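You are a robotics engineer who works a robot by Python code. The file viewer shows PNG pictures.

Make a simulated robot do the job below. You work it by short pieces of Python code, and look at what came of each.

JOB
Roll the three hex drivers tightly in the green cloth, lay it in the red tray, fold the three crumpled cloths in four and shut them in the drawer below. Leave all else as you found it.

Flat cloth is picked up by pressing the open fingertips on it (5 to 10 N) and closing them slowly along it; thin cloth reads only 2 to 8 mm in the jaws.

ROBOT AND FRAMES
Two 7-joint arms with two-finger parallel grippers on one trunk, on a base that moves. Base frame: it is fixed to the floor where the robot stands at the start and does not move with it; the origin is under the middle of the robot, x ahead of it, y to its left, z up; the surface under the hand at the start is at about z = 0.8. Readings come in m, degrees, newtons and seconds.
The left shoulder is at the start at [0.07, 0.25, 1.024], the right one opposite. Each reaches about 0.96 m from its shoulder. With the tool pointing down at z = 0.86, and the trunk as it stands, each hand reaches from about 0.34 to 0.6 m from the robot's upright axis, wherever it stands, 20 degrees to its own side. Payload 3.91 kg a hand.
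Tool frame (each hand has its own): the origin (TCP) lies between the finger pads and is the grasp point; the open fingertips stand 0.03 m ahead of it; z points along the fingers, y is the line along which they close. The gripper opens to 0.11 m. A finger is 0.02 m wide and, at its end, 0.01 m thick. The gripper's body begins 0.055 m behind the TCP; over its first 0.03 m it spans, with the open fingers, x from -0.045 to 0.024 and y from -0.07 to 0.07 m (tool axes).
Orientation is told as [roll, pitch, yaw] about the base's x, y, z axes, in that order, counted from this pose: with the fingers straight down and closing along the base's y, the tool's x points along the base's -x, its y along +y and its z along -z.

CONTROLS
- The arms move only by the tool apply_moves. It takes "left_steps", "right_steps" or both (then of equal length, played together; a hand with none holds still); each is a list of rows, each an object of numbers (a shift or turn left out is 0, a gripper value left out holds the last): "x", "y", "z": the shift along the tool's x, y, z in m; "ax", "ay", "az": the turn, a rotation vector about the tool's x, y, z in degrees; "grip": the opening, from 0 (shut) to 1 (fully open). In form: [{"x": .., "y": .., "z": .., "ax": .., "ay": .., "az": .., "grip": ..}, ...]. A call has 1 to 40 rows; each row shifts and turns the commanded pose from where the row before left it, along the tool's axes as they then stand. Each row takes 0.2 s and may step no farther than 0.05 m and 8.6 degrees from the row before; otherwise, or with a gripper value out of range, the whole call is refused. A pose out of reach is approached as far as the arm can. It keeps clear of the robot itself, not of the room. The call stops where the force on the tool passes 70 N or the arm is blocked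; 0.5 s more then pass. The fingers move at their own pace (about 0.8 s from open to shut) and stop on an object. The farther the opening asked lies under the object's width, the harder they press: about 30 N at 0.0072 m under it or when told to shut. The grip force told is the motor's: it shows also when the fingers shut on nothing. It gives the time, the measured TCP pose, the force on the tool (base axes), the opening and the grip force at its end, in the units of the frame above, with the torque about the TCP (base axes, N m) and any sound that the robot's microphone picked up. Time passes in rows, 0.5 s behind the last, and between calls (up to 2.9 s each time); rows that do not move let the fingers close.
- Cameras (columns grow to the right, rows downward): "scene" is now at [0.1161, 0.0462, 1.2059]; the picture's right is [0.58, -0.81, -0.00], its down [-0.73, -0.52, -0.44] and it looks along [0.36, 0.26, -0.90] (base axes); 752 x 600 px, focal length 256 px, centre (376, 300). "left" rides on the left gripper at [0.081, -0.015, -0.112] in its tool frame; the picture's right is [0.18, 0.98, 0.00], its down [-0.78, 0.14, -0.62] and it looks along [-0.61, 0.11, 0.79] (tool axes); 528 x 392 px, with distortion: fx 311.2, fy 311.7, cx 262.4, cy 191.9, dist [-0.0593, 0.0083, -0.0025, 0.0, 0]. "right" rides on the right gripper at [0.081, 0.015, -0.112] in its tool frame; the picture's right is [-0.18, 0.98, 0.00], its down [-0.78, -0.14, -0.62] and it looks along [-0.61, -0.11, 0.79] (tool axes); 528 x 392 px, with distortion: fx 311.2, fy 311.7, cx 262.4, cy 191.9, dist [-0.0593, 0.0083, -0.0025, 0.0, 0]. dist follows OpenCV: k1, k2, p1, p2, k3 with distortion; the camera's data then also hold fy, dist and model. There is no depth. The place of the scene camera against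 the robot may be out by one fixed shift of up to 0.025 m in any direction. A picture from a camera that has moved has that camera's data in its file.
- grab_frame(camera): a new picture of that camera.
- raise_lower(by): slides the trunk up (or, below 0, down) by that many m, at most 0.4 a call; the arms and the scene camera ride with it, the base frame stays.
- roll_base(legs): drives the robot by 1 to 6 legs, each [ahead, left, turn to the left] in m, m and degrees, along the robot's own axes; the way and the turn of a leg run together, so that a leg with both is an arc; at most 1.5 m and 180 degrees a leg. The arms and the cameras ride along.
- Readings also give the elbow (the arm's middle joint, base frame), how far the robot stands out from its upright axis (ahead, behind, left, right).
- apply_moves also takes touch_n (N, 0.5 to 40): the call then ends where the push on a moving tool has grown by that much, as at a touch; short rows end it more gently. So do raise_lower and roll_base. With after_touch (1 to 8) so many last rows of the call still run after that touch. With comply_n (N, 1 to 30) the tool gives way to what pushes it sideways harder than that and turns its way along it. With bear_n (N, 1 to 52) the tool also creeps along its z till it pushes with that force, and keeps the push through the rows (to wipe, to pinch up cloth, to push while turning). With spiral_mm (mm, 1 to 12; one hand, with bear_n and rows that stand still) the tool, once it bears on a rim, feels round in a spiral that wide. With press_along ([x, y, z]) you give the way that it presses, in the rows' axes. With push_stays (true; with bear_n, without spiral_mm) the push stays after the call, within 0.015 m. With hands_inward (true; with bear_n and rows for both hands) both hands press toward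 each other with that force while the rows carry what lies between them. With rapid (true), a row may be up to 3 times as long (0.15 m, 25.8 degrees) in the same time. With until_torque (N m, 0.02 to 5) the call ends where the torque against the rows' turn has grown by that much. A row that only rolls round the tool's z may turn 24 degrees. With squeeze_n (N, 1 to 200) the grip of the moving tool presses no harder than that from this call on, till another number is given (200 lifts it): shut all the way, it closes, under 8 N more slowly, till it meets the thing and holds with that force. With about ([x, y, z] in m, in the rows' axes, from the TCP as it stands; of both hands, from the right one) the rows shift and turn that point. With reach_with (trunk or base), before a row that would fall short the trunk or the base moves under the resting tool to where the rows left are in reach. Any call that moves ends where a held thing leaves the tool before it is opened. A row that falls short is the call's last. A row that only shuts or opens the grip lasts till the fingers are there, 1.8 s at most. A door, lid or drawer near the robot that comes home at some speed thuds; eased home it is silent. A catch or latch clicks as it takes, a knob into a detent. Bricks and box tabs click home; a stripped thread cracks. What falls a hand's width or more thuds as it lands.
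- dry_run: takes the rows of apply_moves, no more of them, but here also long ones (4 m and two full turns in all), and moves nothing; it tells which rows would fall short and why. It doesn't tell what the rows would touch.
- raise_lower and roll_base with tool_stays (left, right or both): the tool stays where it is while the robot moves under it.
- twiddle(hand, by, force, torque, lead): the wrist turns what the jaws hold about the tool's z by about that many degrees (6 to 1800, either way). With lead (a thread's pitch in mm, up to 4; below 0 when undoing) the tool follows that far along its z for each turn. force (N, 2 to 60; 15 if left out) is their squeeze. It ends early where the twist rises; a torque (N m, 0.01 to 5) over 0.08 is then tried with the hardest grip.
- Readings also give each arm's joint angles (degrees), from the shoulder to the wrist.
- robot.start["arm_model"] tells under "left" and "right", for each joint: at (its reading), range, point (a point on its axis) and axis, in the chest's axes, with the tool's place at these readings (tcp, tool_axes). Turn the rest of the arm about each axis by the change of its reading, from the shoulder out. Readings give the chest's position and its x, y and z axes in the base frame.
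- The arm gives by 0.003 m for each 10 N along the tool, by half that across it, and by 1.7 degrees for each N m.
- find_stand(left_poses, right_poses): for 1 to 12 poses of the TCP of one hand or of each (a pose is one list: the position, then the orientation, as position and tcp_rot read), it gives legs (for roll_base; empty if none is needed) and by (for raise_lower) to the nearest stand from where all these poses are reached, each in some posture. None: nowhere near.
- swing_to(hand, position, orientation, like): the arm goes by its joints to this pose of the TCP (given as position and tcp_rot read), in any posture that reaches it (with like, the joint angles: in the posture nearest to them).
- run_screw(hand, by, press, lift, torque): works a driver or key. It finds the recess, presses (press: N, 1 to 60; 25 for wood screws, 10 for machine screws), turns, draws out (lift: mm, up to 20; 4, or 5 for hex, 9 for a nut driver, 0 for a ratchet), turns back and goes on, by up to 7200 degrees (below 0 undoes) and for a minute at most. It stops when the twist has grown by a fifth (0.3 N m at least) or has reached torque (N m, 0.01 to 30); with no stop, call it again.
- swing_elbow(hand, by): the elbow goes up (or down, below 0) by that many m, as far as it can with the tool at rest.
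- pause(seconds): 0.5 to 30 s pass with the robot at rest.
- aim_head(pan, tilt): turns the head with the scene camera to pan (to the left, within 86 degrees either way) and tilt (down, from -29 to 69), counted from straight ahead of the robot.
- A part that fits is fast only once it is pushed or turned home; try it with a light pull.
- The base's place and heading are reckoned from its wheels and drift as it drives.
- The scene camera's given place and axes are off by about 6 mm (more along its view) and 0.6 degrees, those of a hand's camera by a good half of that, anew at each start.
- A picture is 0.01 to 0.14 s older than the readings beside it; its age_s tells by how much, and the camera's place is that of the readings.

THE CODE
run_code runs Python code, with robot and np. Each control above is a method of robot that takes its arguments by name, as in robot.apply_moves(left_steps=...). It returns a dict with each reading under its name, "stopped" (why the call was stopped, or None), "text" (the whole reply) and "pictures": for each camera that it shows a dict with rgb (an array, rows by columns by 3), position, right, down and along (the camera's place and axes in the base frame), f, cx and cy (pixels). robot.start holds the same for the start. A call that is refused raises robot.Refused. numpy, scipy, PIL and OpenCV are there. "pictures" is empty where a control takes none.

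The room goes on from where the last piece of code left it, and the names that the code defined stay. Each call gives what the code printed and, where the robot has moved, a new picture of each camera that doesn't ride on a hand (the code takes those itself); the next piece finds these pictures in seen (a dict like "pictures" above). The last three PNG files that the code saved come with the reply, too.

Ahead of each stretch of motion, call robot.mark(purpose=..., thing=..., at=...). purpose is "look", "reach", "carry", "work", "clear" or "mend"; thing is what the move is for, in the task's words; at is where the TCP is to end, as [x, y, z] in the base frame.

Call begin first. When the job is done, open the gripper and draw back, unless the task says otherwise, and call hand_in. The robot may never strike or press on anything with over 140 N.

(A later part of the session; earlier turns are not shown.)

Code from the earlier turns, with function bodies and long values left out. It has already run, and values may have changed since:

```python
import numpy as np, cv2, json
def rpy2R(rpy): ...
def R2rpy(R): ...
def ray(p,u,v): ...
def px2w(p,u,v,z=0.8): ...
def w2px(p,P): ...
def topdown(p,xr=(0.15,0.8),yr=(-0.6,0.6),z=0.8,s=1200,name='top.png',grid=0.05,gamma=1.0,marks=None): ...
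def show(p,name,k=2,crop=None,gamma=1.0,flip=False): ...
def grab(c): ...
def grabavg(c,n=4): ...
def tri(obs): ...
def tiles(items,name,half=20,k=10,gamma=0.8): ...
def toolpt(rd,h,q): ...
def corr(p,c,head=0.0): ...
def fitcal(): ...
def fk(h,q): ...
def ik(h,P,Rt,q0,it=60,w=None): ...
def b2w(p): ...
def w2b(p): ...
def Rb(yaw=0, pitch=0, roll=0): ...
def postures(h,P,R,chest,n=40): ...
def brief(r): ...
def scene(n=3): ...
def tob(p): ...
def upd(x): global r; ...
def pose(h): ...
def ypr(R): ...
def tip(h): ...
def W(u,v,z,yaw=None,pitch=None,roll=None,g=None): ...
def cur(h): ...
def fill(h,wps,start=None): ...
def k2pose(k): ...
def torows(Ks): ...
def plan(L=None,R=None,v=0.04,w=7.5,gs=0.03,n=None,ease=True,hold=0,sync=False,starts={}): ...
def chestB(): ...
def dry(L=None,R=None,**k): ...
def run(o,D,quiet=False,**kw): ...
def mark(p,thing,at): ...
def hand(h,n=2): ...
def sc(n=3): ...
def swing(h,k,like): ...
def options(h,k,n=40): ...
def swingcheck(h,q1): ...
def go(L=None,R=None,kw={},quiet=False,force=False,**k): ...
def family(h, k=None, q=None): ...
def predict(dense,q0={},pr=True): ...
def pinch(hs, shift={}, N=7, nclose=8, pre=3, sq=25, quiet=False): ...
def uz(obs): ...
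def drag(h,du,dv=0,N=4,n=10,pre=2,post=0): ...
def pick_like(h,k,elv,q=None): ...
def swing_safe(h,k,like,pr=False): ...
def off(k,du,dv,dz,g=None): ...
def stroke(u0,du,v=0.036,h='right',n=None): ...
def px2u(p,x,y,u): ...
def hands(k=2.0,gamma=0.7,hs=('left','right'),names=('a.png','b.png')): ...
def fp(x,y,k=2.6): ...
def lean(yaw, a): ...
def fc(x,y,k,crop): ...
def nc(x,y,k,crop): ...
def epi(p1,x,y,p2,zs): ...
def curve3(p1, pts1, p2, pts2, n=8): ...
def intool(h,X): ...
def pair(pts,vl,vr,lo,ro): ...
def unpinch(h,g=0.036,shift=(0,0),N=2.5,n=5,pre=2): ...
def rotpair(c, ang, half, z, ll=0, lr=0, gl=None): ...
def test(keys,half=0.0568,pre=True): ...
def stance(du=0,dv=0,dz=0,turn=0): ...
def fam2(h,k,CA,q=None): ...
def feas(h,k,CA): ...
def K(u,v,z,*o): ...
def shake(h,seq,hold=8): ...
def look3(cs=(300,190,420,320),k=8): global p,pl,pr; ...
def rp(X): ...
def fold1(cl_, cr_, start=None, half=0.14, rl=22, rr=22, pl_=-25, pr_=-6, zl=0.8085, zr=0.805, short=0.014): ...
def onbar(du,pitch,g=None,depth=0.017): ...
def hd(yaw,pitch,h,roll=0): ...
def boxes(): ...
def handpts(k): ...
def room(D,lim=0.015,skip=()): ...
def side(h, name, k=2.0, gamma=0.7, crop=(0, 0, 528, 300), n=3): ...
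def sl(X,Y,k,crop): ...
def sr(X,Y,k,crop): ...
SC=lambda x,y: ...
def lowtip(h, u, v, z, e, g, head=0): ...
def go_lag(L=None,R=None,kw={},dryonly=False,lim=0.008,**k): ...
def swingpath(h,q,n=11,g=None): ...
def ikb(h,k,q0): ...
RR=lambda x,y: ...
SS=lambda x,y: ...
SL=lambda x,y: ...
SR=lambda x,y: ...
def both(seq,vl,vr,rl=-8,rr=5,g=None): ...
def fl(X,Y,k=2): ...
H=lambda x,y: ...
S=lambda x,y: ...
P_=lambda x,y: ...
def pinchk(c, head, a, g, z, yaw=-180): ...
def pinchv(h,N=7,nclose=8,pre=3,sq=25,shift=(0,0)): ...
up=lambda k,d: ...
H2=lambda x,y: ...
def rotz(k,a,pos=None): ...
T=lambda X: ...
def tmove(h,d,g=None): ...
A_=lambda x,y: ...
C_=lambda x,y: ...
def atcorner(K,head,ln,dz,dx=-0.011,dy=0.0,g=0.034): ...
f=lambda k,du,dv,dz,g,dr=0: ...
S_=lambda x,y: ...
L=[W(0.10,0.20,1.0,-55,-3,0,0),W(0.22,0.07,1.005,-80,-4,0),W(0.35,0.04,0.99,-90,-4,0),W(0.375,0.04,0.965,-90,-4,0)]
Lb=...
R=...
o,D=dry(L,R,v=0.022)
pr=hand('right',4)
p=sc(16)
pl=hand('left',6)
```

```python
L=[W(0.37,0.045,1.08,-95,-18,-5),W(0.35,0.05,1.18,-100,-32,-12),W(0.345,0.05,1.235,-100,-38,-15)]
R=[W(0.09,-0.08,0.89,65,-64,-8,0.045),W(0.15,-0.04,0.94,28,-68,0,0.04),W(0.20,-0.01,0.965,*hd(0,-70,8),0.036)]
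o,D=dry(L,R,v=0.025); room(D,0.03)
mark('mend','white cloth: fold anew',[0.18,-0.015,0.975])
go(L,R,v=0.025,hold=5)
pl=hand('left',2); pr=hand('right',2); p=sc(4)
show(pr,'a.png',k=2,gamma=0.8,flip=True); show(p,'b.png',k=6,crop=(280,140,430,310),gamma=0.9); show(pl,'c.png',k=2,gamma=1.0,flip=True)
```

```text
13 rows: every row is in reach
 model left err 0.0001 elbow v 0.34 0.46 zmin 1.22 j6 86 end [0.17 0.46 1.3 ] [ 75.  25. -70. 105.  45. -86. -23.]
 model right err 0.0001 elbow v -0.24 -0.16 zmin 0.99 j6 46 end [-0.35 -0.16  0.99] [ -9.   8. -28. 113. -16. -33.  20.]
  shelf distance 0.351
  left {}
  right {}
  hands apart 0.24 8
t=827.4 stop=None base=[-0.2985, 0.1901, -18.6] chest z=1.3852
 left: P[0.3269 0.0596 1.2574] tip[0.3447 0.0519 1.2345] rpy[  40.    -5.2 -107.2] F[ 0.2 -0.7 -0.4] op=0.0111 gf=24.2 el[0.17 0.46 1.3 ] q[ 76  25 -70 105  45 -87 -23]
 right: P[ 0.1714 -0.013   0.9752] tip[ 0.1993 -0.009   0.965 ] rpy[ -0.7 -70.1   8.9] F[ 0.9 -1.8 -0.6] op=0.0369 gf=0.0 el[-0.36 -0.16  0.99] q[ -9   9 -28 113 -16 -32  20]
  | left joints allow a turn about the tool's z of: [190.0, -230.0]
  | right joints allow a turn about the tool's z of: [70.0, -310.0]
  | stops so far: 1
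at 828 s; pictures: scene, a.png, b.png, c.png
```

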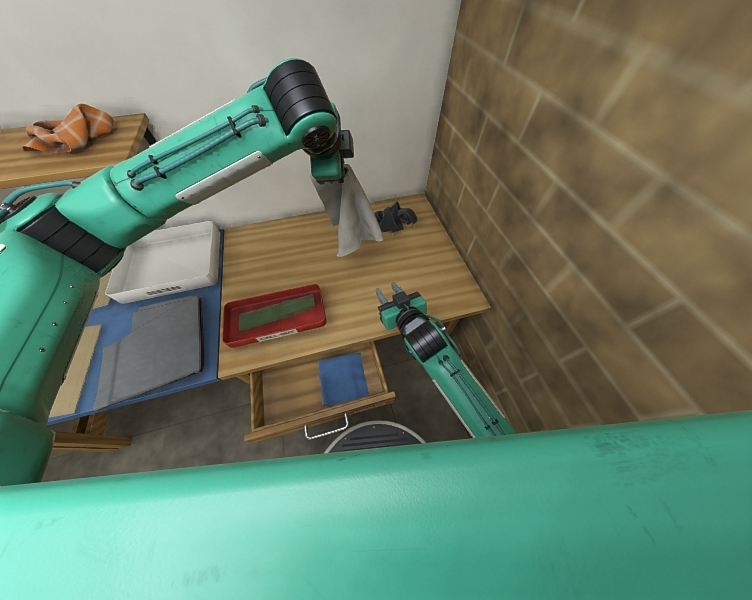

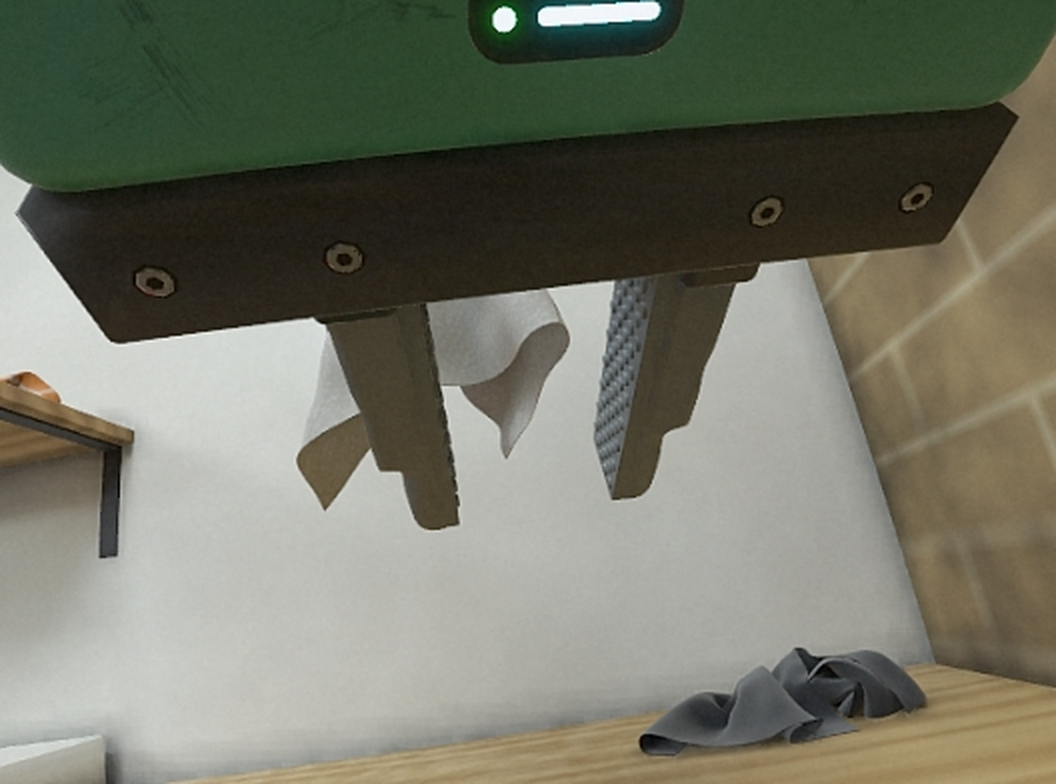

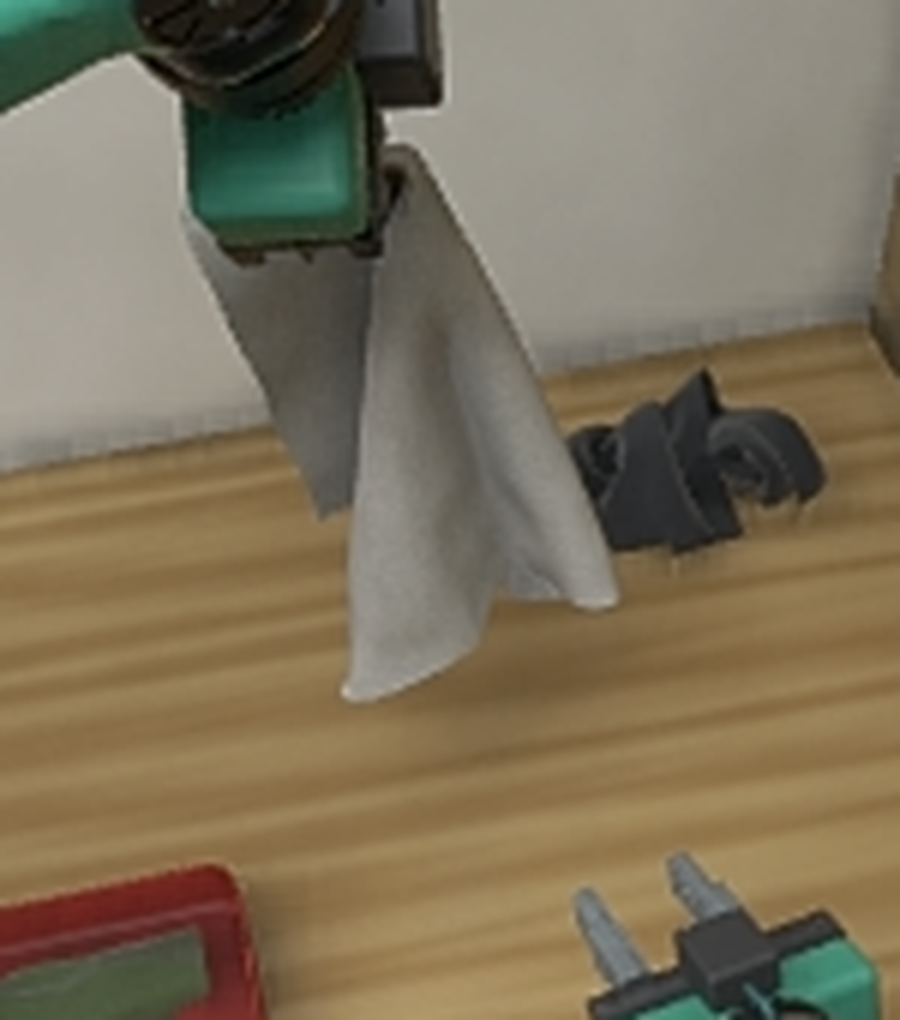

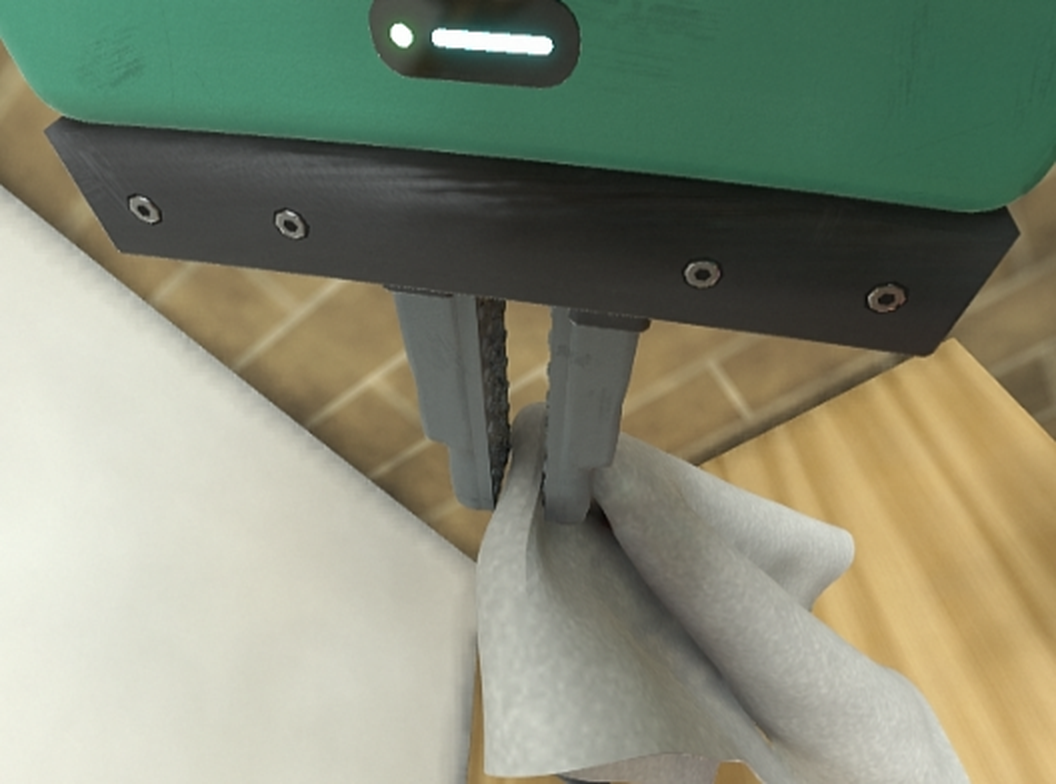

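```python
pr=hand('right',6); p=sc(12); tl=tip('left'); o_=np.array(pr['position'])
show(pr,'a.png',k=5,gamma=0.7,flip=True,crop=(230,120,400,260)); show(p,'b.png',k=9,crop=(300,160,400,270),gamma=0.9)
F_=lambda x,y:(528-x/2-0.25,392-y/2-0.25)
for nm,px in (('A',(325,510)),('noseA',(297,460)),('B',(508,458)),('noseB',(570,335))):
    d=ray(pr,*F_(*px)); d/=np.linalg.norm(d); print(nm)
    for t in np.arange(0.24,0.40,0.025):
        X=o_+t*d; print('  ',X.round(3),round(np.linalg.norm(X-tl),3),((w2px(p,X)-[300,160])*9).round())
```

```text
A
   [0.256 0.07  0.979] 0.271 [ 457. 1033.]
   [0.279 0.079 0.983] 0.261 [411. 975.]
   [0.302 0.089 0.988] 0.253 [366. 917.]
   [0.325 0.098 0.992] 0.247 [321. 861.]
   [0.347 0.107 0.997] 0.244 [278. 805.]
   [0.37  0.116 1.001] 0.243 [235. 751.]
   [0.393 0.125 1.006] 0.245 [193. 697.]
noseA
   [0.249 0.077 0.997] 0.257 [ 436. 1019.]
   [0.271 0.087 1.004] 0.245 [387. 957.]
   [0.293 0.096 1.01 ] 0.234 [338. 896.]
   [0.315 0.106 1.016] 0.227 [290. 835.]
   [0.337 0.116 1.023] 0.221 [243. 776.]
   [0.36  0.125 1.029] 0.219 [196. 717.]
   [0.382 0.135 1.035] 0.219 [149. 659.]
B
   [0.27  0.003 0.989] 0.261 [655. 933.]
   [0.294 0.005 0.995] 0.25 [628. 866.]
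   [0.318 0.007 1.   ] 0.24 [602. 800.]
   [0.343 0.009 1.005] 0.233 [576. 735.]
   [0.367 0.011 1.011] 0.228 [551. 672.]
   [0.391 0.013 1.016] 0.226 [526. 610.]
   [0.416 0.015 1.022] 0.227 [502. 549.]
noseB
   [ 0.257 -0.029  1.029] 0.237 [768. 854.]
   [ 0.28  -0.03   1.039] 0.222 [751. 775.]
   [ 0.303 -0.032  1.049] 0.208 [734. 697.]
   [ 0.326 -0.033  1.058] 0.197 [717. 620.]
   [ 0.349 -0.034  1.068] 0.188 [700. 544.]
   [ 0.373 -0.036  1.078] 0.182 [684. 468.]
   [ 0.396 -0.037  1.087] 0.179 [667. 394.]
at 828 s; pictures: a.png, b.png
```

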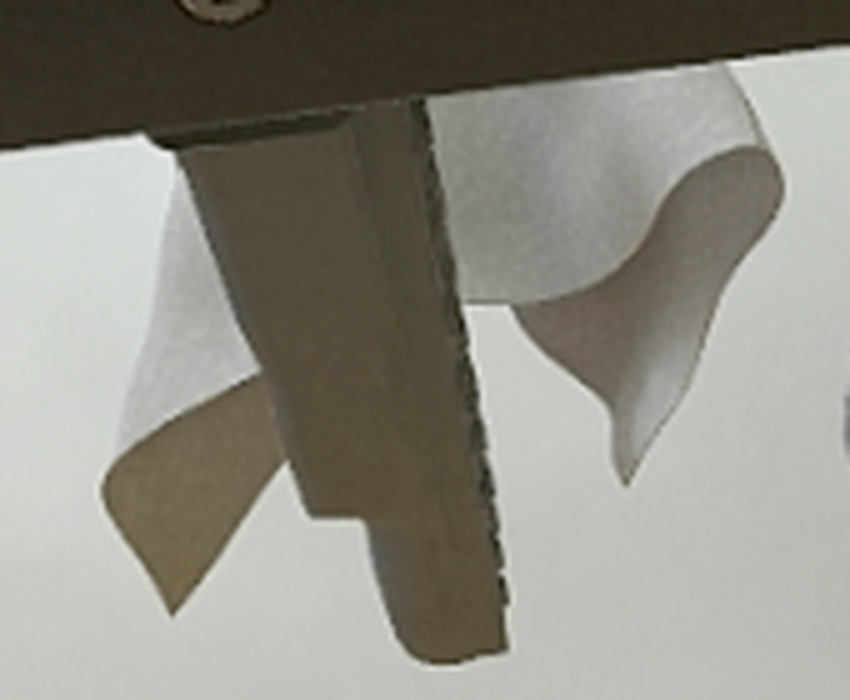

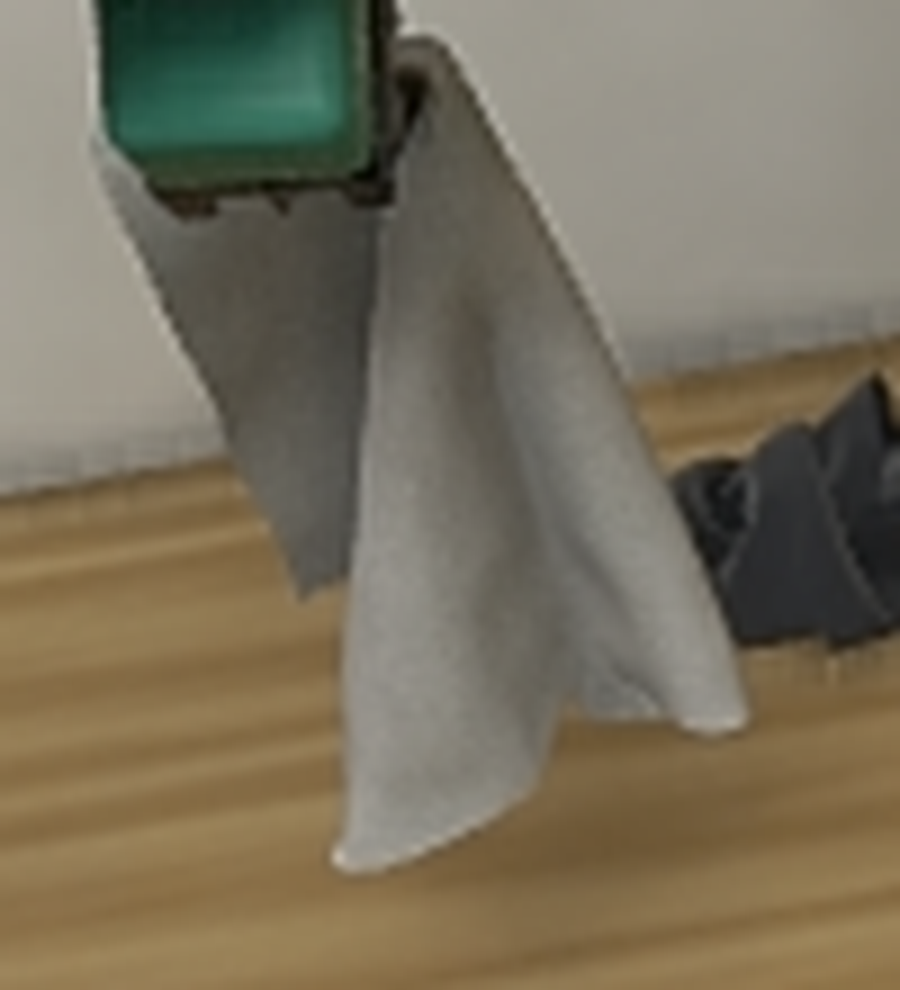

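```python
kl=cur('left'); L=[W(kl[0],0.015,1.24,*kl[3:6])]
A0=np.array([0.322,0.097-0.036,0.997])
R=[W(0.23,0.04,0.98,*hd(0,-77,-8),0.036),atcorner(A0,-22,-84,-0.06,dx=-0.006,g=0.036)]
o,D=dry(L,R,v=0.015,w=4); room(D,0.04)
```

```text
11 rows: every row is in reach
 model left err 0.0 elbow v 0.43 0.46 zmin 1.3 j6 87 end [0.18 0.43 1.3 ] [ 77.  20. -70. 101.  44. -87. -22.]
 model right err 0.0001 elbow v -0.16 0.05 zmin 0.99 j6 41 end [-0.29  0.04  1.02] [ -5. -22. -30.  88. -97. -41.  75.]
  shelf distance 0.349
  left {}
  right {}
  hands apart 0.206 11
at 828 s; pictures: scene
```

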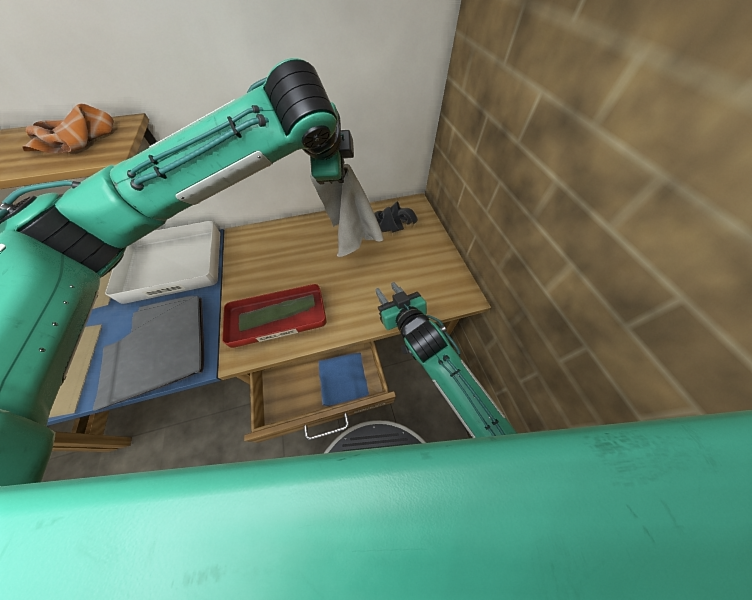

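```python
pr0=pr; tl0=tip('left')
mark('reach','white cloth: corner',[0.3,0.07,1.005])
go(L,R,v=0.015,w=4,hold=4)
pr=hand('right',4); p=sc(8)
show(pr,'a.png',k=3,crop=(110,40,430,300),gamma=0.7,flip=True); show(p,'b.png',k=8,crop=(300,170,420,310),gamma=0.8)
```

```text
t=832.1 stop=None base=[-0.2985, 0.1901, -18.6] chest z=1.3847
 left: P[0.3265 0.0222 1.2628] tip[0.3443 0.0145 1.2399] rpy[  40.    -5.3 -107.2] F[ 0.2 -0.3 -0.5] op=0.0111 gf=24.8 el[0.18 0.42 1.3 ] q[ 77  20 -70 101  44 -88 -22]
 right: P[0.239  0.0948 1.0119] tip[0.2667 0.0837 1.0087] rpy[  1.8 -83.8 -23.5] F[ 0.9 -1.5 -0.3] op=0.0369 gf=0.0 el[-0.23 -0.06  0.99] q[  7  -7 -48  89 -78 -62  76]
  | left joints allow a turn about the tool's z of: [170.0, -200.0]
  | right joints allow a turn about the tool's z of: [50.0, -320.0]
  | stops so far: 1
at 833 s; pictures: scene, a.png, b.png
```

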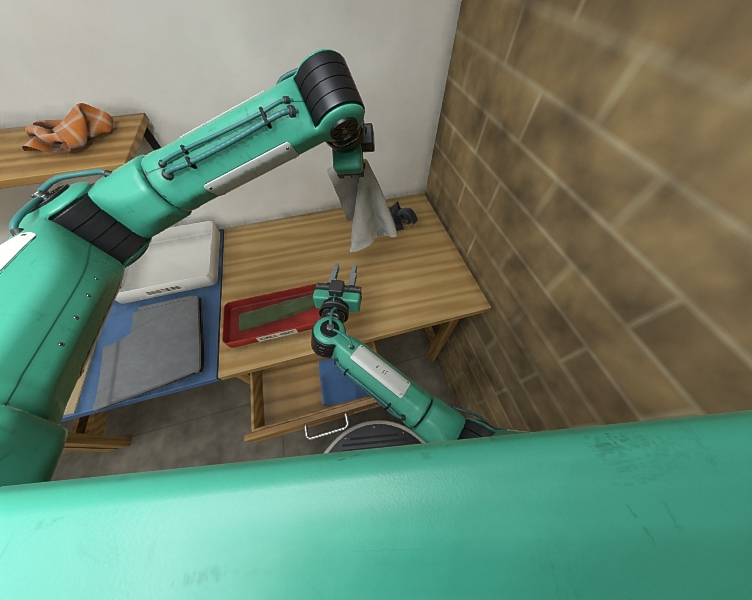

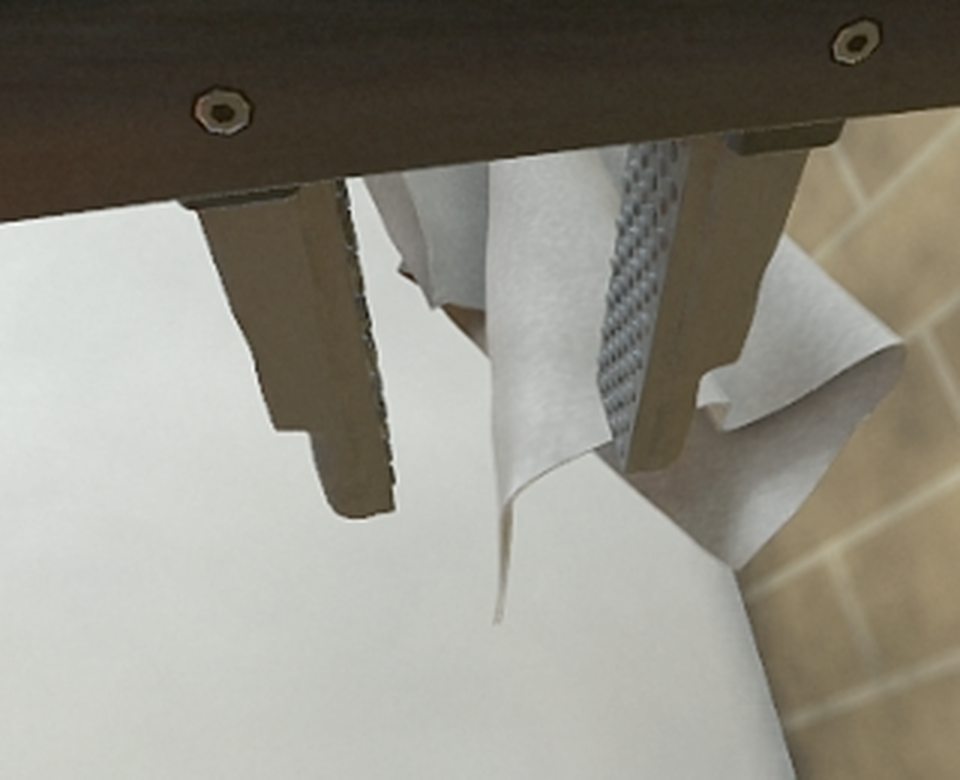

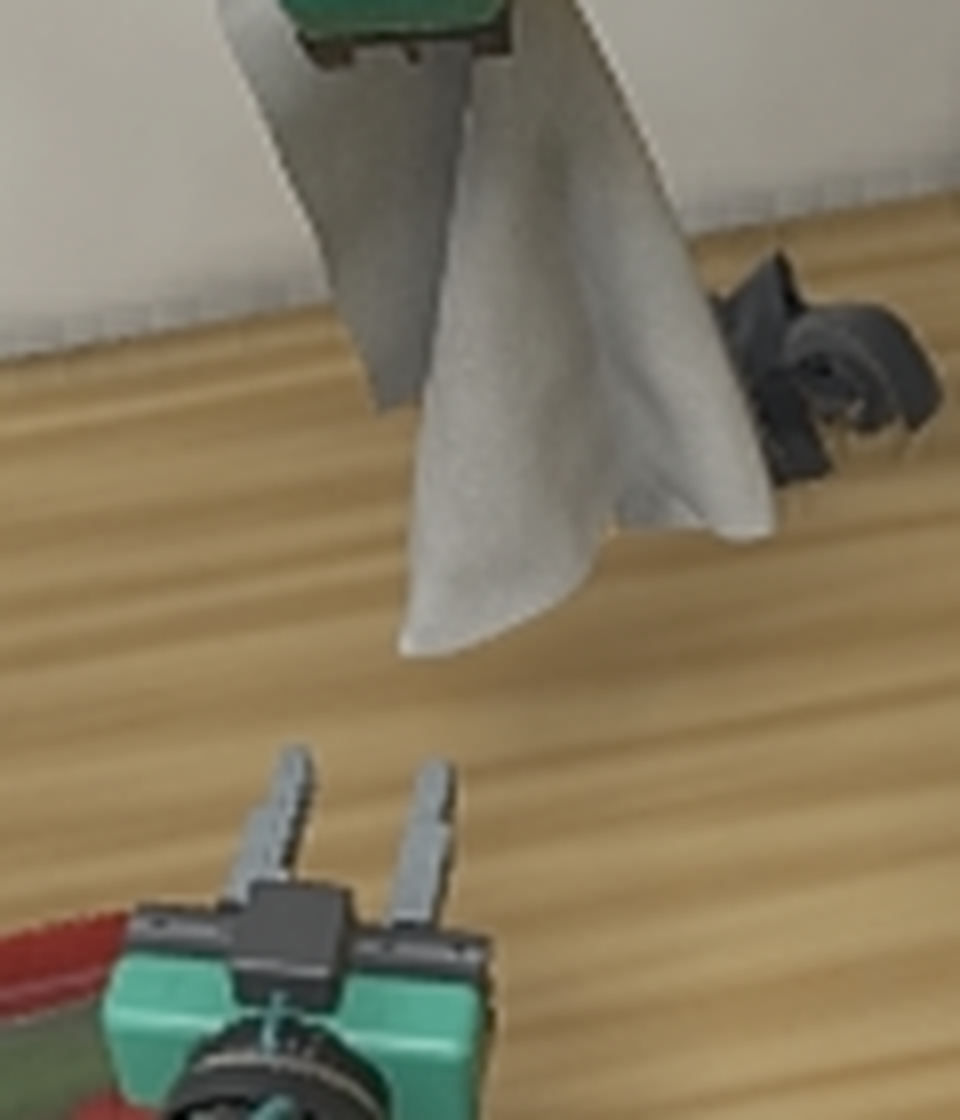

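```python
sh=tip('left')-tl0; pq=dict(pr0); pq['position']=list(np.array(pr0['position'])+sh)
C_=lambda x,y:(430-x/3-0.33,300-y/3-0.33); G_=lambda x,y:(400-x/5-0.4,260-y/5-0.4)
A1,e=tri([(pq,*G_(173,617)),(pr,*C_(498,625))]); print('A',A1.round(4),e,intool('right',A1).round(4))
B1,e=tri([(pq,*G_(627,487)),(pr,*C_(738,570))]); print('B',B1.round(4),e,intool('right',B1).round(4))
E=curve3(pq,[G_(173,617),G_(130,545),G_(102,490),G_(130,450),G_(200,405),G_(260,372)],pr,[C_(498,625),C_(502,560),C_(506,505),C_(525,483),C_(560,462),C_(610,441)],7)
for x in E: print(x.round(3),intool('right',x[:3]).round(3))
# side edge: the flap's plane
P,R=pose('right'); n_=np.cross(ray(pr,*C_(498,625)),ray(pr,*C_(512,505))); o2=np.array(pr['position'])
for px in ((230,538),(290,458)):
    d=ray(pq,*G_(*px)); o1=np.array(pq['position']); X=o1+d*((o2-o1)@n_)/(d@n_); print('side',X.round(3),intool('right',X).round(3))
```

```text
A [0.3284 0.0614 0.9967] [array([-0.3, -1.2]), array([0.3, 1.8])] [0.0048 0.002  0.0665]
B [ 0.3482 -0.0277  1.0114] [array([-0.1, -0.4]), array([0.1, 0.5])] [-0.0155 -0.0734  0.1159]
[0.327 0.061 0.998 0.13 ] [0.004 0.001 0.066]
[0.318 0.063 1.006 0.027] [-0.004 -0.001  0.055]
[0.309 0.064 1.015 0.17 ] [-0.011 -0.003  0.046]
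[0.296 0.057 1.02  0.033] [-0.015 -0.014  0.036]
[0.289 0.046 1.023 0.64 ] [-0.018 -0.027  0.033]
[0.297 0.04  1.028 3.574] [-0.025 -0.03   0.042]
[0.307 0.033 1.034 5.629] [-0.032 -0.032  0.053]
side [0.337 0.052 1.013] [-0.013 -0.003  0.076]
side [0.349 0.042 1.031] [-0.032 -0.008  0.089]
at 833 s; pictures: none, as the robot has not moved
```

```python
go(None,[tmove('right',(-0.001,0.001,0.04),0.032),tmove('right',(-0.002,0.001,0.078),0.03)],v=0.012,hold=1)
pr=hand('right',4); p=sc(8)
show(pr,'a.png',k=3,crop=(110,40,430,300),gamma=0.7,flip=True); show(p,'b.png',k=8,crop=(300,170,420,310),gamma=0.8)
```

```text
t=835.0 stop=None base=[-0.2985, 0.1901, -18.6] chest z=1.3847
 left: P[0.3267 0.0219 1.2627] tip[0.3445 0.0142 1.2398] rpy[  40.    -5.3 -107.2] F[ 0.4 -0.4 -0.5] op=0.0111 gf=24.5 el[0.18 0.42 1.3 ] q[ 77  20 -70 101  44 -88 -22]
 right: P[0.312  0.0672 1.0064] tip[0.3397 0.0561 1.0032] rpy[  0.5 -83.8 -22.3] F[ 1.3 -1.3 -0.3] op=0.0309 gf=0.0 el[-0.18 -0.07  1.01] q[ 15  -8 -43  80 -74 -57  78]
  | right joints allow a turn about the tool's z of: [20.0, -310.0]
  | stops so far: 1
at 835 s; pictures: scene, a.png, b.png
```

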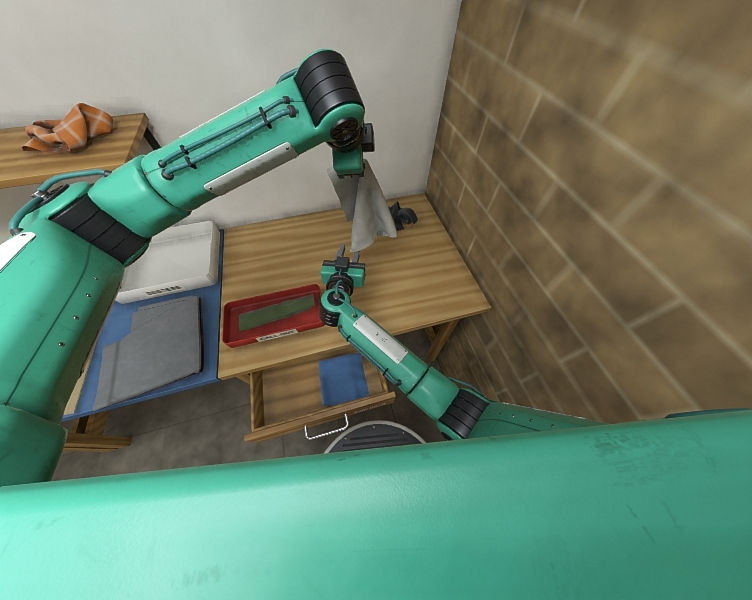

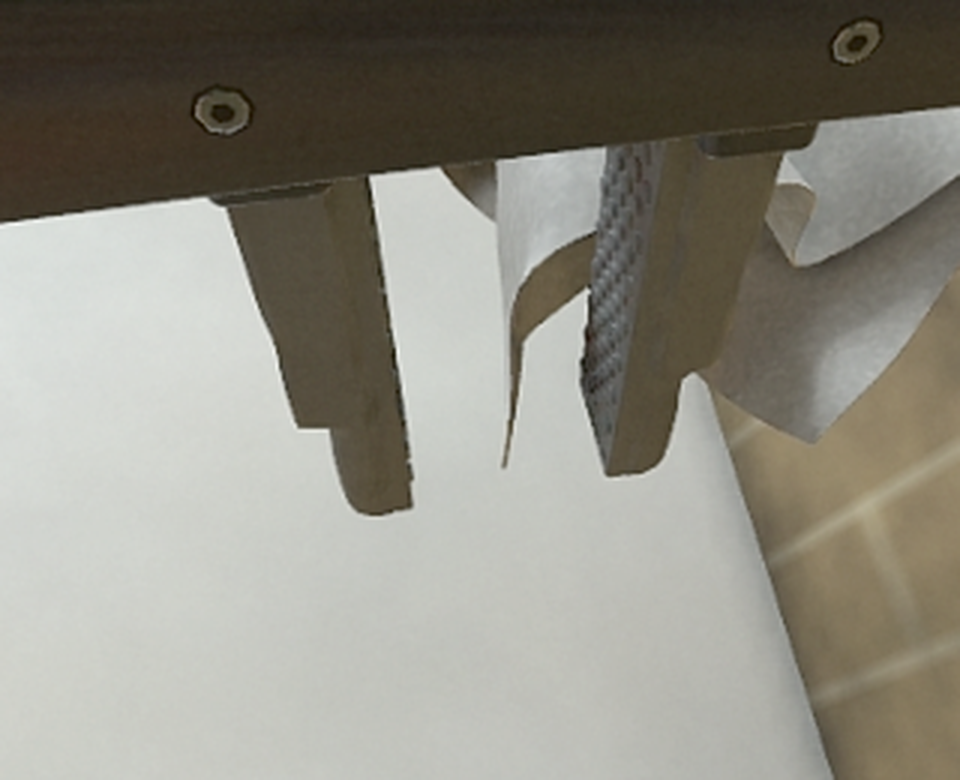

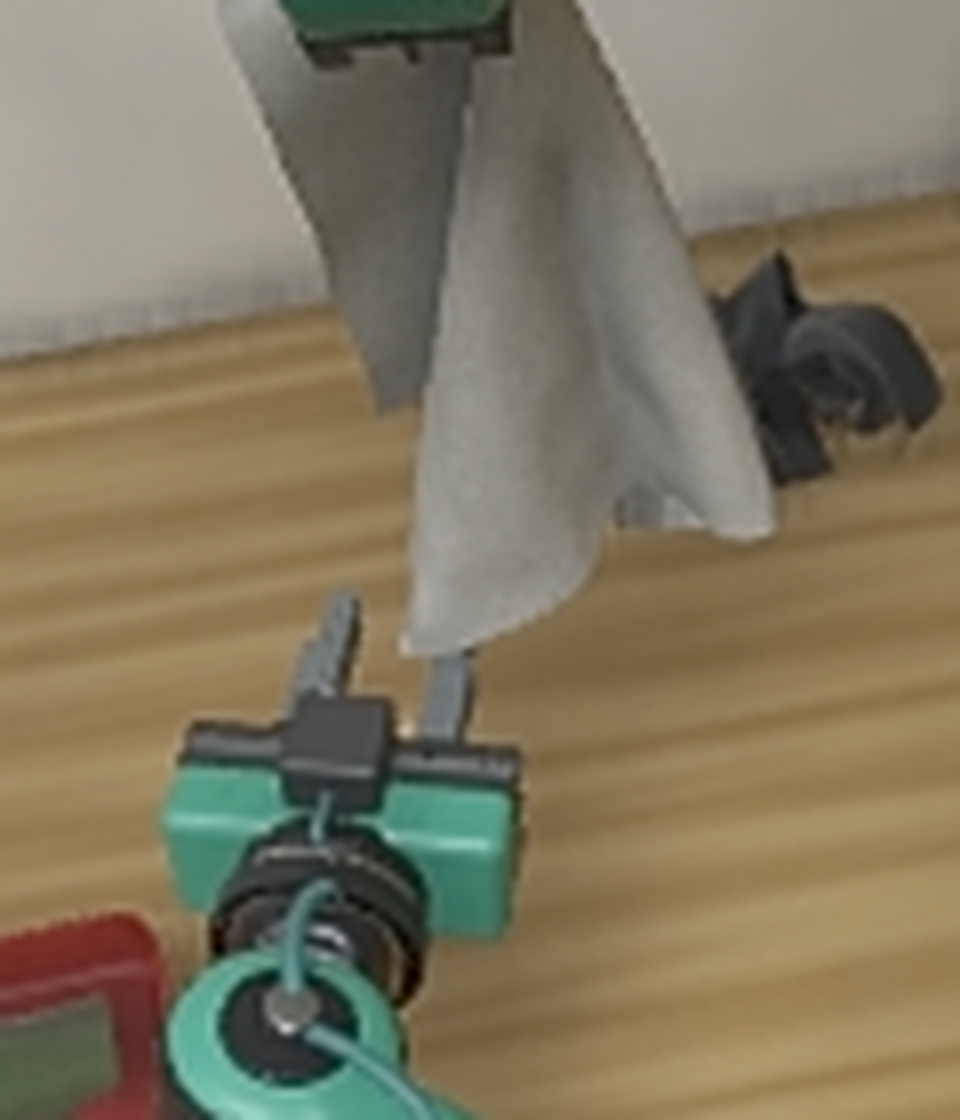

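```python
go(None,[tmove('right',(-0.003,0.0,0.0),0.0)],gs=0.009,hold=3)
L=[W(0.365,0.08,1.225,-95,-34,-22,0),W(0.375,0.15,1.17,-85,-30,-35,0),W(0.37,0.18,1.13,-78,-28,-42,0.025),W(0.35,0.21,1.06,-65,-29,-52,0.036),W(0.32,0.18,1.012,*hd(0,-64,-75),0.036)]
R=[W(0.315,0.045,1.05,15,-76,-15),W(0.30,0.03,1.12,50,-68,-12),W(0.305,0.03,1.17,85,-64,-12),W(0.32,0.035,1.215,130,-62,-14),W(0.33,0.04,1.24,*hd(180,-62,-22))]
print(cur('right').round(2),np.round(R[-1][:6],1))
o,D=dry(L,R,v=0.025,w=7,sync=True,gs=0.01); room(D,0.04)
print(np.c_[np.linalg.norm(D['left'][:,:3]-D['right'][:,:3],axis=1),D['left'][:,6]].round(3).T)
```

```text
t=837.7 stop=None base=[-0.2985, 0.1901, -18.6] chest z=1.3847
 left: P[0.3267 0.0219 1.2627] tip[0.3445 0.0142 1.2398] rpy[  40.    -5.3 -107.2] F[ 0.3 -0.3 -0.5] op=0.0111 gf=24.0 el[0.18 0.42 1.3 ] q[ 77  20 -70 101  44 -88 -22]
 right: P[0.3121 0.0668 1.009 ] tip[0.3398 0.0557 1.0059] rpy[ -1.1 -84.1 -20.7] F[ 0.8 -1.5 -0.6] op=0.0018 gf=30.0 el[-0.18 -0.07  1.01] q[ 15  -8 -43  80 -74 -57  78]
  | right joints allow a turn about the tool's z of: [20.0, -320.0]
  | stops so far: 1
[  0.34   0.06   1.01  -2.24 -83.65 -21.68   0.  ] [  0.3   0.    1.2 169.3 -60.2 -19.3]
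27 rows: every row is in reach
 model left err 0.0001 elbow v 0.42 0.64 zmin 1.14 j6 87 end [-0.    0.62  1.14] [ 30.  46. -47.  95. 101. -37. -57.]
 model right err 0.0001 elbow v -0.23 -0.07 zmin 1.0 j6 107 end [ 0.05 -0.23  1.23] [  66.    9.  -71.  104.    4. -107. -103.]
  shelf distance 0.259
  left {}
  right {}
  hands apart 0.092 10
[[0.238 0.229 0.213 0.197 0.183 0.17  0.159 0.153 0.151 0.15  0.151 0.153
  0.157 0.161 0.168 0.177 0.187 0.198 0.21  0.221 0.231 0.24  0.247 0.253
  0.258 0.263 0.266 0.268]
 [0.    0.    0.    0.    0.    0.    0.    0.    0.    0.    0.002 0.008
  0.014 0.021 0.025 0.027 0.03  0.032 0.034 0.035 0.036 0.036 0.036 0.036
  0.036 0.036 0.036 0.036]]
at 838 s; pictures: scene
```

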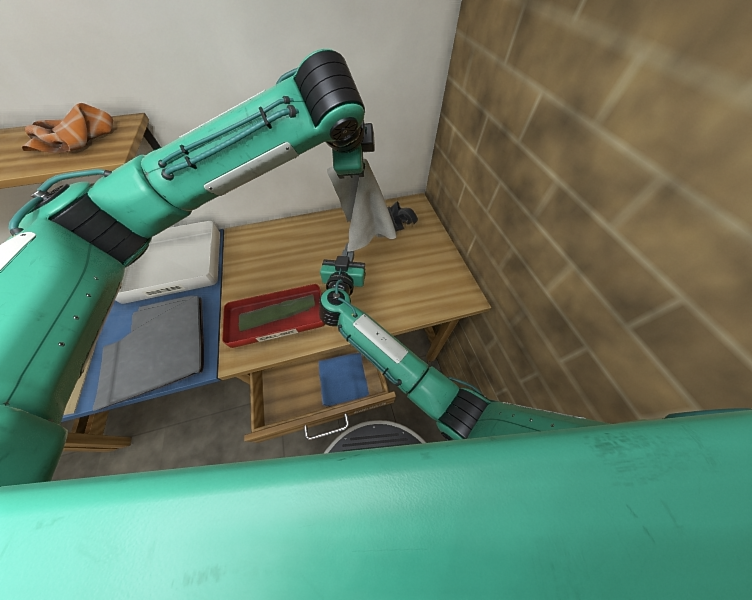

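```python
L=[W(0.37,0.065,1.23,-95,-34,-22,0),W(0.39,0.12,1.19,-85,-30,-35,0),W(0.39,0.15,1.16,-78,-28,-42,0.025),W(0.36,0.20,1.07,-65,-29,-52,0.036),W(0.32,0.18,1.012,*hd(0,-64,-75),0.036)]
R=[W(0.315,0.04,1.055,15,-76,-15),W(0.30,0.02,1.13,50,-68,-14),W(0.305,0.02,1.185,85,-64,-14),W(0.32,0.03,1.222,130,-62,-15),W(0.33,0.04,1.24,*hd(180,-62,-22))]
o,D=dry(L,R,v=0.025,w=7,sync=True,gs=0.01); room(D,0.04)
mark('mend','white cloth: hang it by the corner',[0.305,0.05,1.255])
go(L,R,v=0.025,w=7,sync=True,gs=0.01,hold=6)
pl=hand('left',2); pr=hand('right',2); p=sc(4)
show(pl,'a.png',k=2,gamma=1.0,flip=True); show(p,'b.png',k=6,crop=(270,150,430,330),gamma=0.8); show(pr,'c.png',k=2,gamma=0.8)
```

```text
27 rows: every row is in reach
 model left err 0.0002 elbow v 0.42 0.63 zmin 1.14 j6 87 end [-0.01  0.62  1.14] [ 29.  45. -45.  95. 100. -38. -57.]
 model right err 0.0001 elbow v -0.23 -0.07 zmin 1.0 j6 107 end [ 0.05 -0.23  1.23] [  66.    9.  -71.  104.    4. -107. -104.]
  shelf distance 0.255
  left {}
  right {}
  hands apart 0.082 11
t=845.1 stop=None base=[-0.2985, 0.1901, -18.6] chest z=1.3851
 left: P[0.3126 0.2057 1.0247] tip[0.3197 0.1797 1.0115] rpy[ -0.1 -64.  -74.6] F[-0.4  0.  -0.1] op=0.0348 gf=0.1 el[-0.01  0.62  1.14] q[ 29  45 -45  96  99 -38 -55]
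 right: P[0.306  0.0491 1.2546] tip[0.3305 0.0391 1.2404] rpy[  0.1  61.7 158.1] F[ 1.3 -1.2 -0.7] op=0.0018 gf=30.1 el[ 0.05 -0.23  1.24] q[  67   10  -72  105    5 -107 -102]
  | left joints allow a turn about the tool's z of: [110.0, -270.0]
  | right joints allow a turn about the tool's z of: [150.0, -130.0]
  | stops so far: 1
at 846 s; pictures: scene, a.png, b.png, c.png
```

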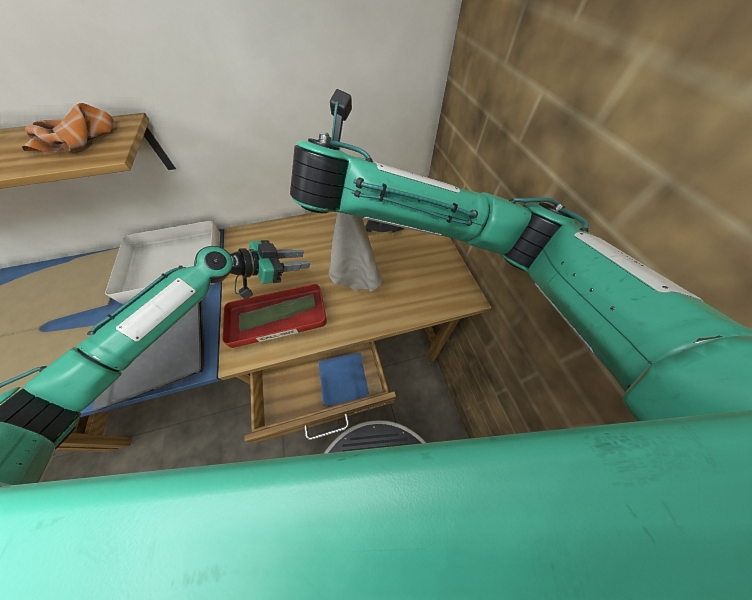

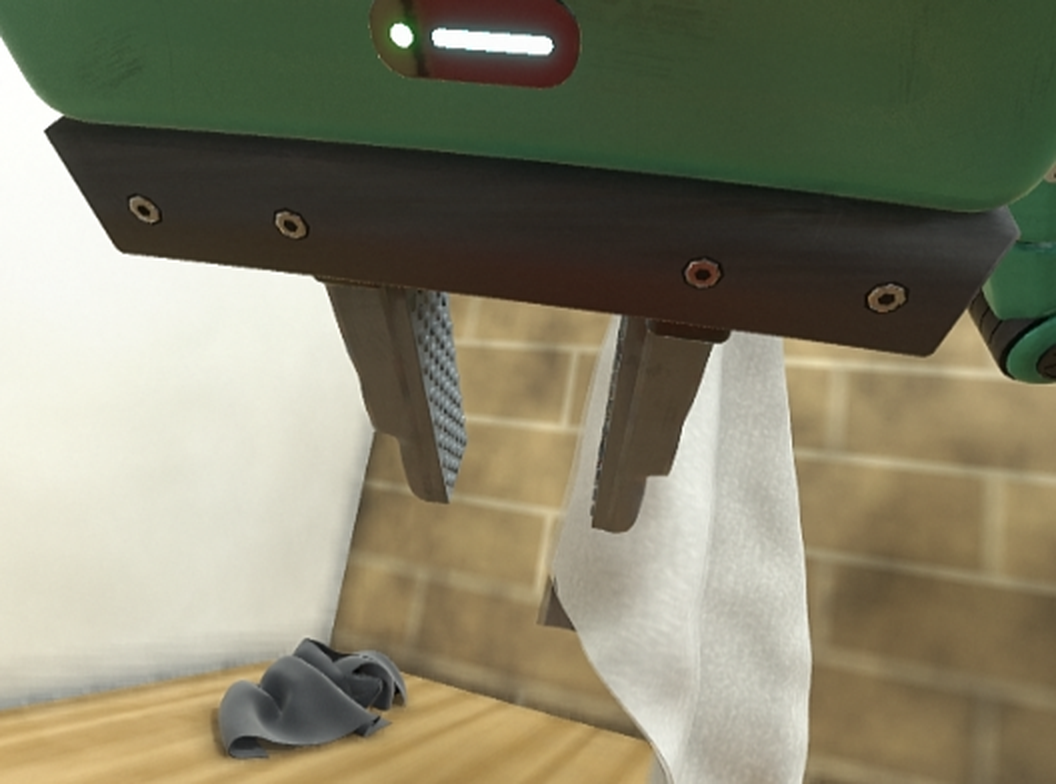

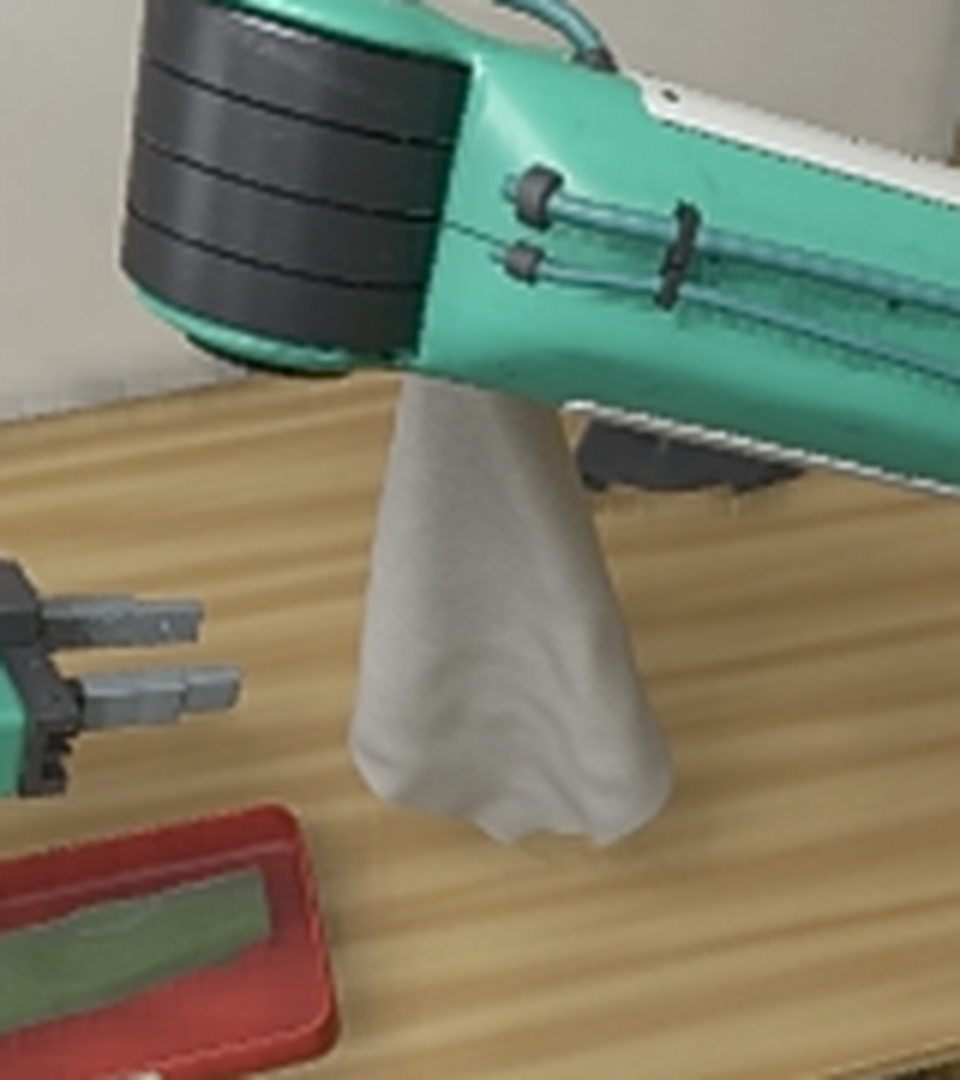

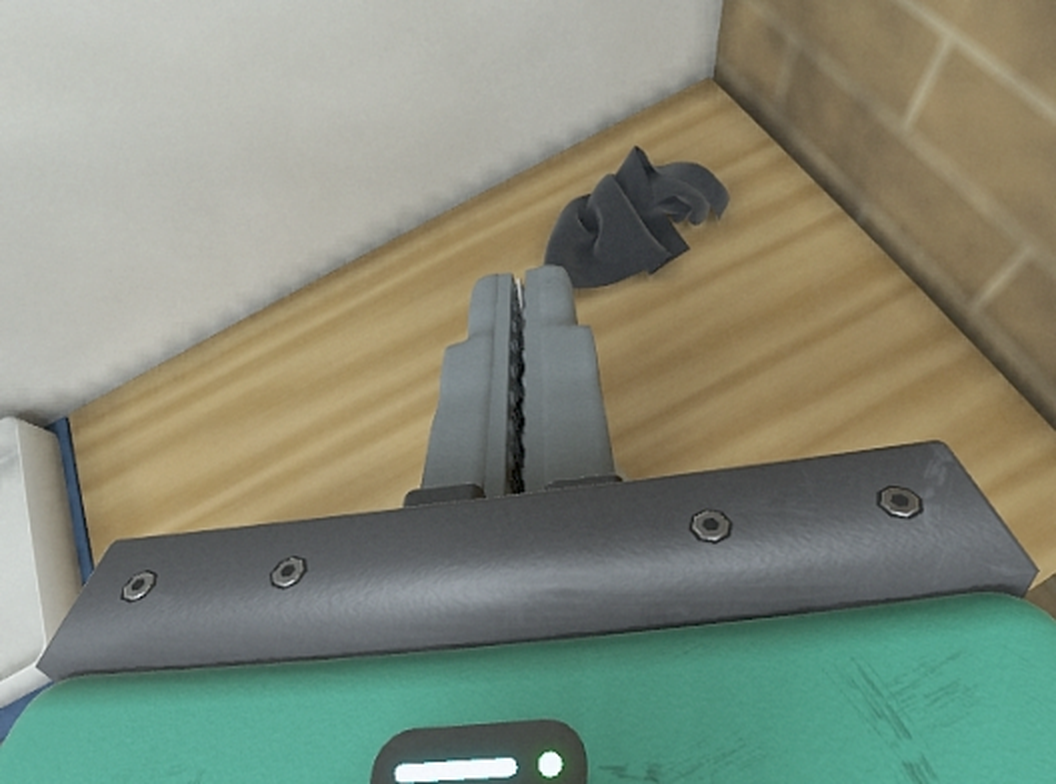

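```python
pl=hand('left',4); show(pl,'a.png',k=3,gamma=1.1,flip=True,crop=(90,0,300,250))
for yaw,pt,hdg,pos in ((235,-60,-15,(0.34,0.06,1.24)),(180,-60,25,(0.36,0.11,1.24)),(215,-58,10,(0.36,0.10,1.24)),(250,-55,-10,(0.36,0.08,1.24))):
    k=W(*pos,*hd(yaw,pt,hdg)); print(yaw,pt,hdg,np.round(k[3:6])); o,D=dry(None,[k],v=0.03,w=6)
    f=family('right',D['right'][-1],predict(D,pr=False)['right']); print('   ',[(a[1].round(2).tolist(),round(a[0][5]),round(a[0][6])) for a in f[::3]])
```

```text
235 -60 -15 [227. -59. -13.]
12 rows: every row is in reach
 model right err 0.0002 elbow v -0.25 -0.23 zmin 1.24 j6 106 end [ 0.07 -0.25  1.32] [  81.   12.  -85.  104.   21.  -97. -146.]
    [([0.04, -0.2, 1.18], -101, -171), ([0.06, -0.24, 1.26], -100, -157), ([0.08, -0.25, 1.36], -95, -142), ([0.08, -0.24, 1.45], -86, -128), ([0.06, -0.19, 1.55], -75, -115), ([0.03, -0.11, 1.62], -60, -103)]
180 -60 25 [193. -58.  21.]
10 rows: every row is in reach
 model right err 0.0002 elbow v -0.29 -0.23 zmin 1.24 j6 106 end [ 0.03 -0.29  1.25] [  68.   19.  -69.  104.   31.  -62. -133.]
 GUARD ['right elbow at wall']
    [([-0.03, -0.13, 1.09], -78, -171), ([0.0, -0.21, 1.14], -72, -155), ([0.03, -0.28, 1.22], -65, -138), ([0.04, -0.31, 1.31], -57, -123), ([0.05, -0.31, 1.4], -48, -107), ([0.05, -0.28, 1.49], -40, -89), ([0.04, -0.23, 1.56], -33, -68), ([0.03, -0.18, 1.61], -29, -45)]
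215 -58 10 [220. -58.   8.]
12 rows: every row is in reach
 model right err 0.0001 elbow v -0.28 -0.23 zmin 1.24 j6 106 end [ 0.06 -0.28  1.3 ] [  77.   17.  -79.  103.   27.  -74. -147.]
 GUARD ['right elbow at wall']
    [([0.02, -0.21, 1.17], -82, -171), ([0.04, -0.26, 1.24], -78, -158), ([0.06, -0.28, 1.33], -71, -142), ([0.06, -0.28, 1.43], -63, -127), ([0.05, -0.24, 1.53], -53, -112), ([0.03, -0.17, 1.6], -42, -94), ([0.01, -0.1, 1.64], -34, -75)]
250 -55 -10 [244. -55.  -8.]
15 rows: every row is in reach
 model right err 0.0002 elbow v -0.24 -0.23 zmin 1.24 j6 106 end [ 0.08 -0.24  1.35] [  85.   11.  -87.   99.   30.  -89. -164.]
    [([0.07, -0.24, 1.3], -93, -171), ([0.08, -0.24, 1.38], -86, -160), ([0.07, -0.22, 1.48], -76, -147), ([0.05, -0.17, 1.57], -63, -136), ([0.02, -0.09, 1.63], -48, -124)]
at 848 s; pictures: scene, a.png
```

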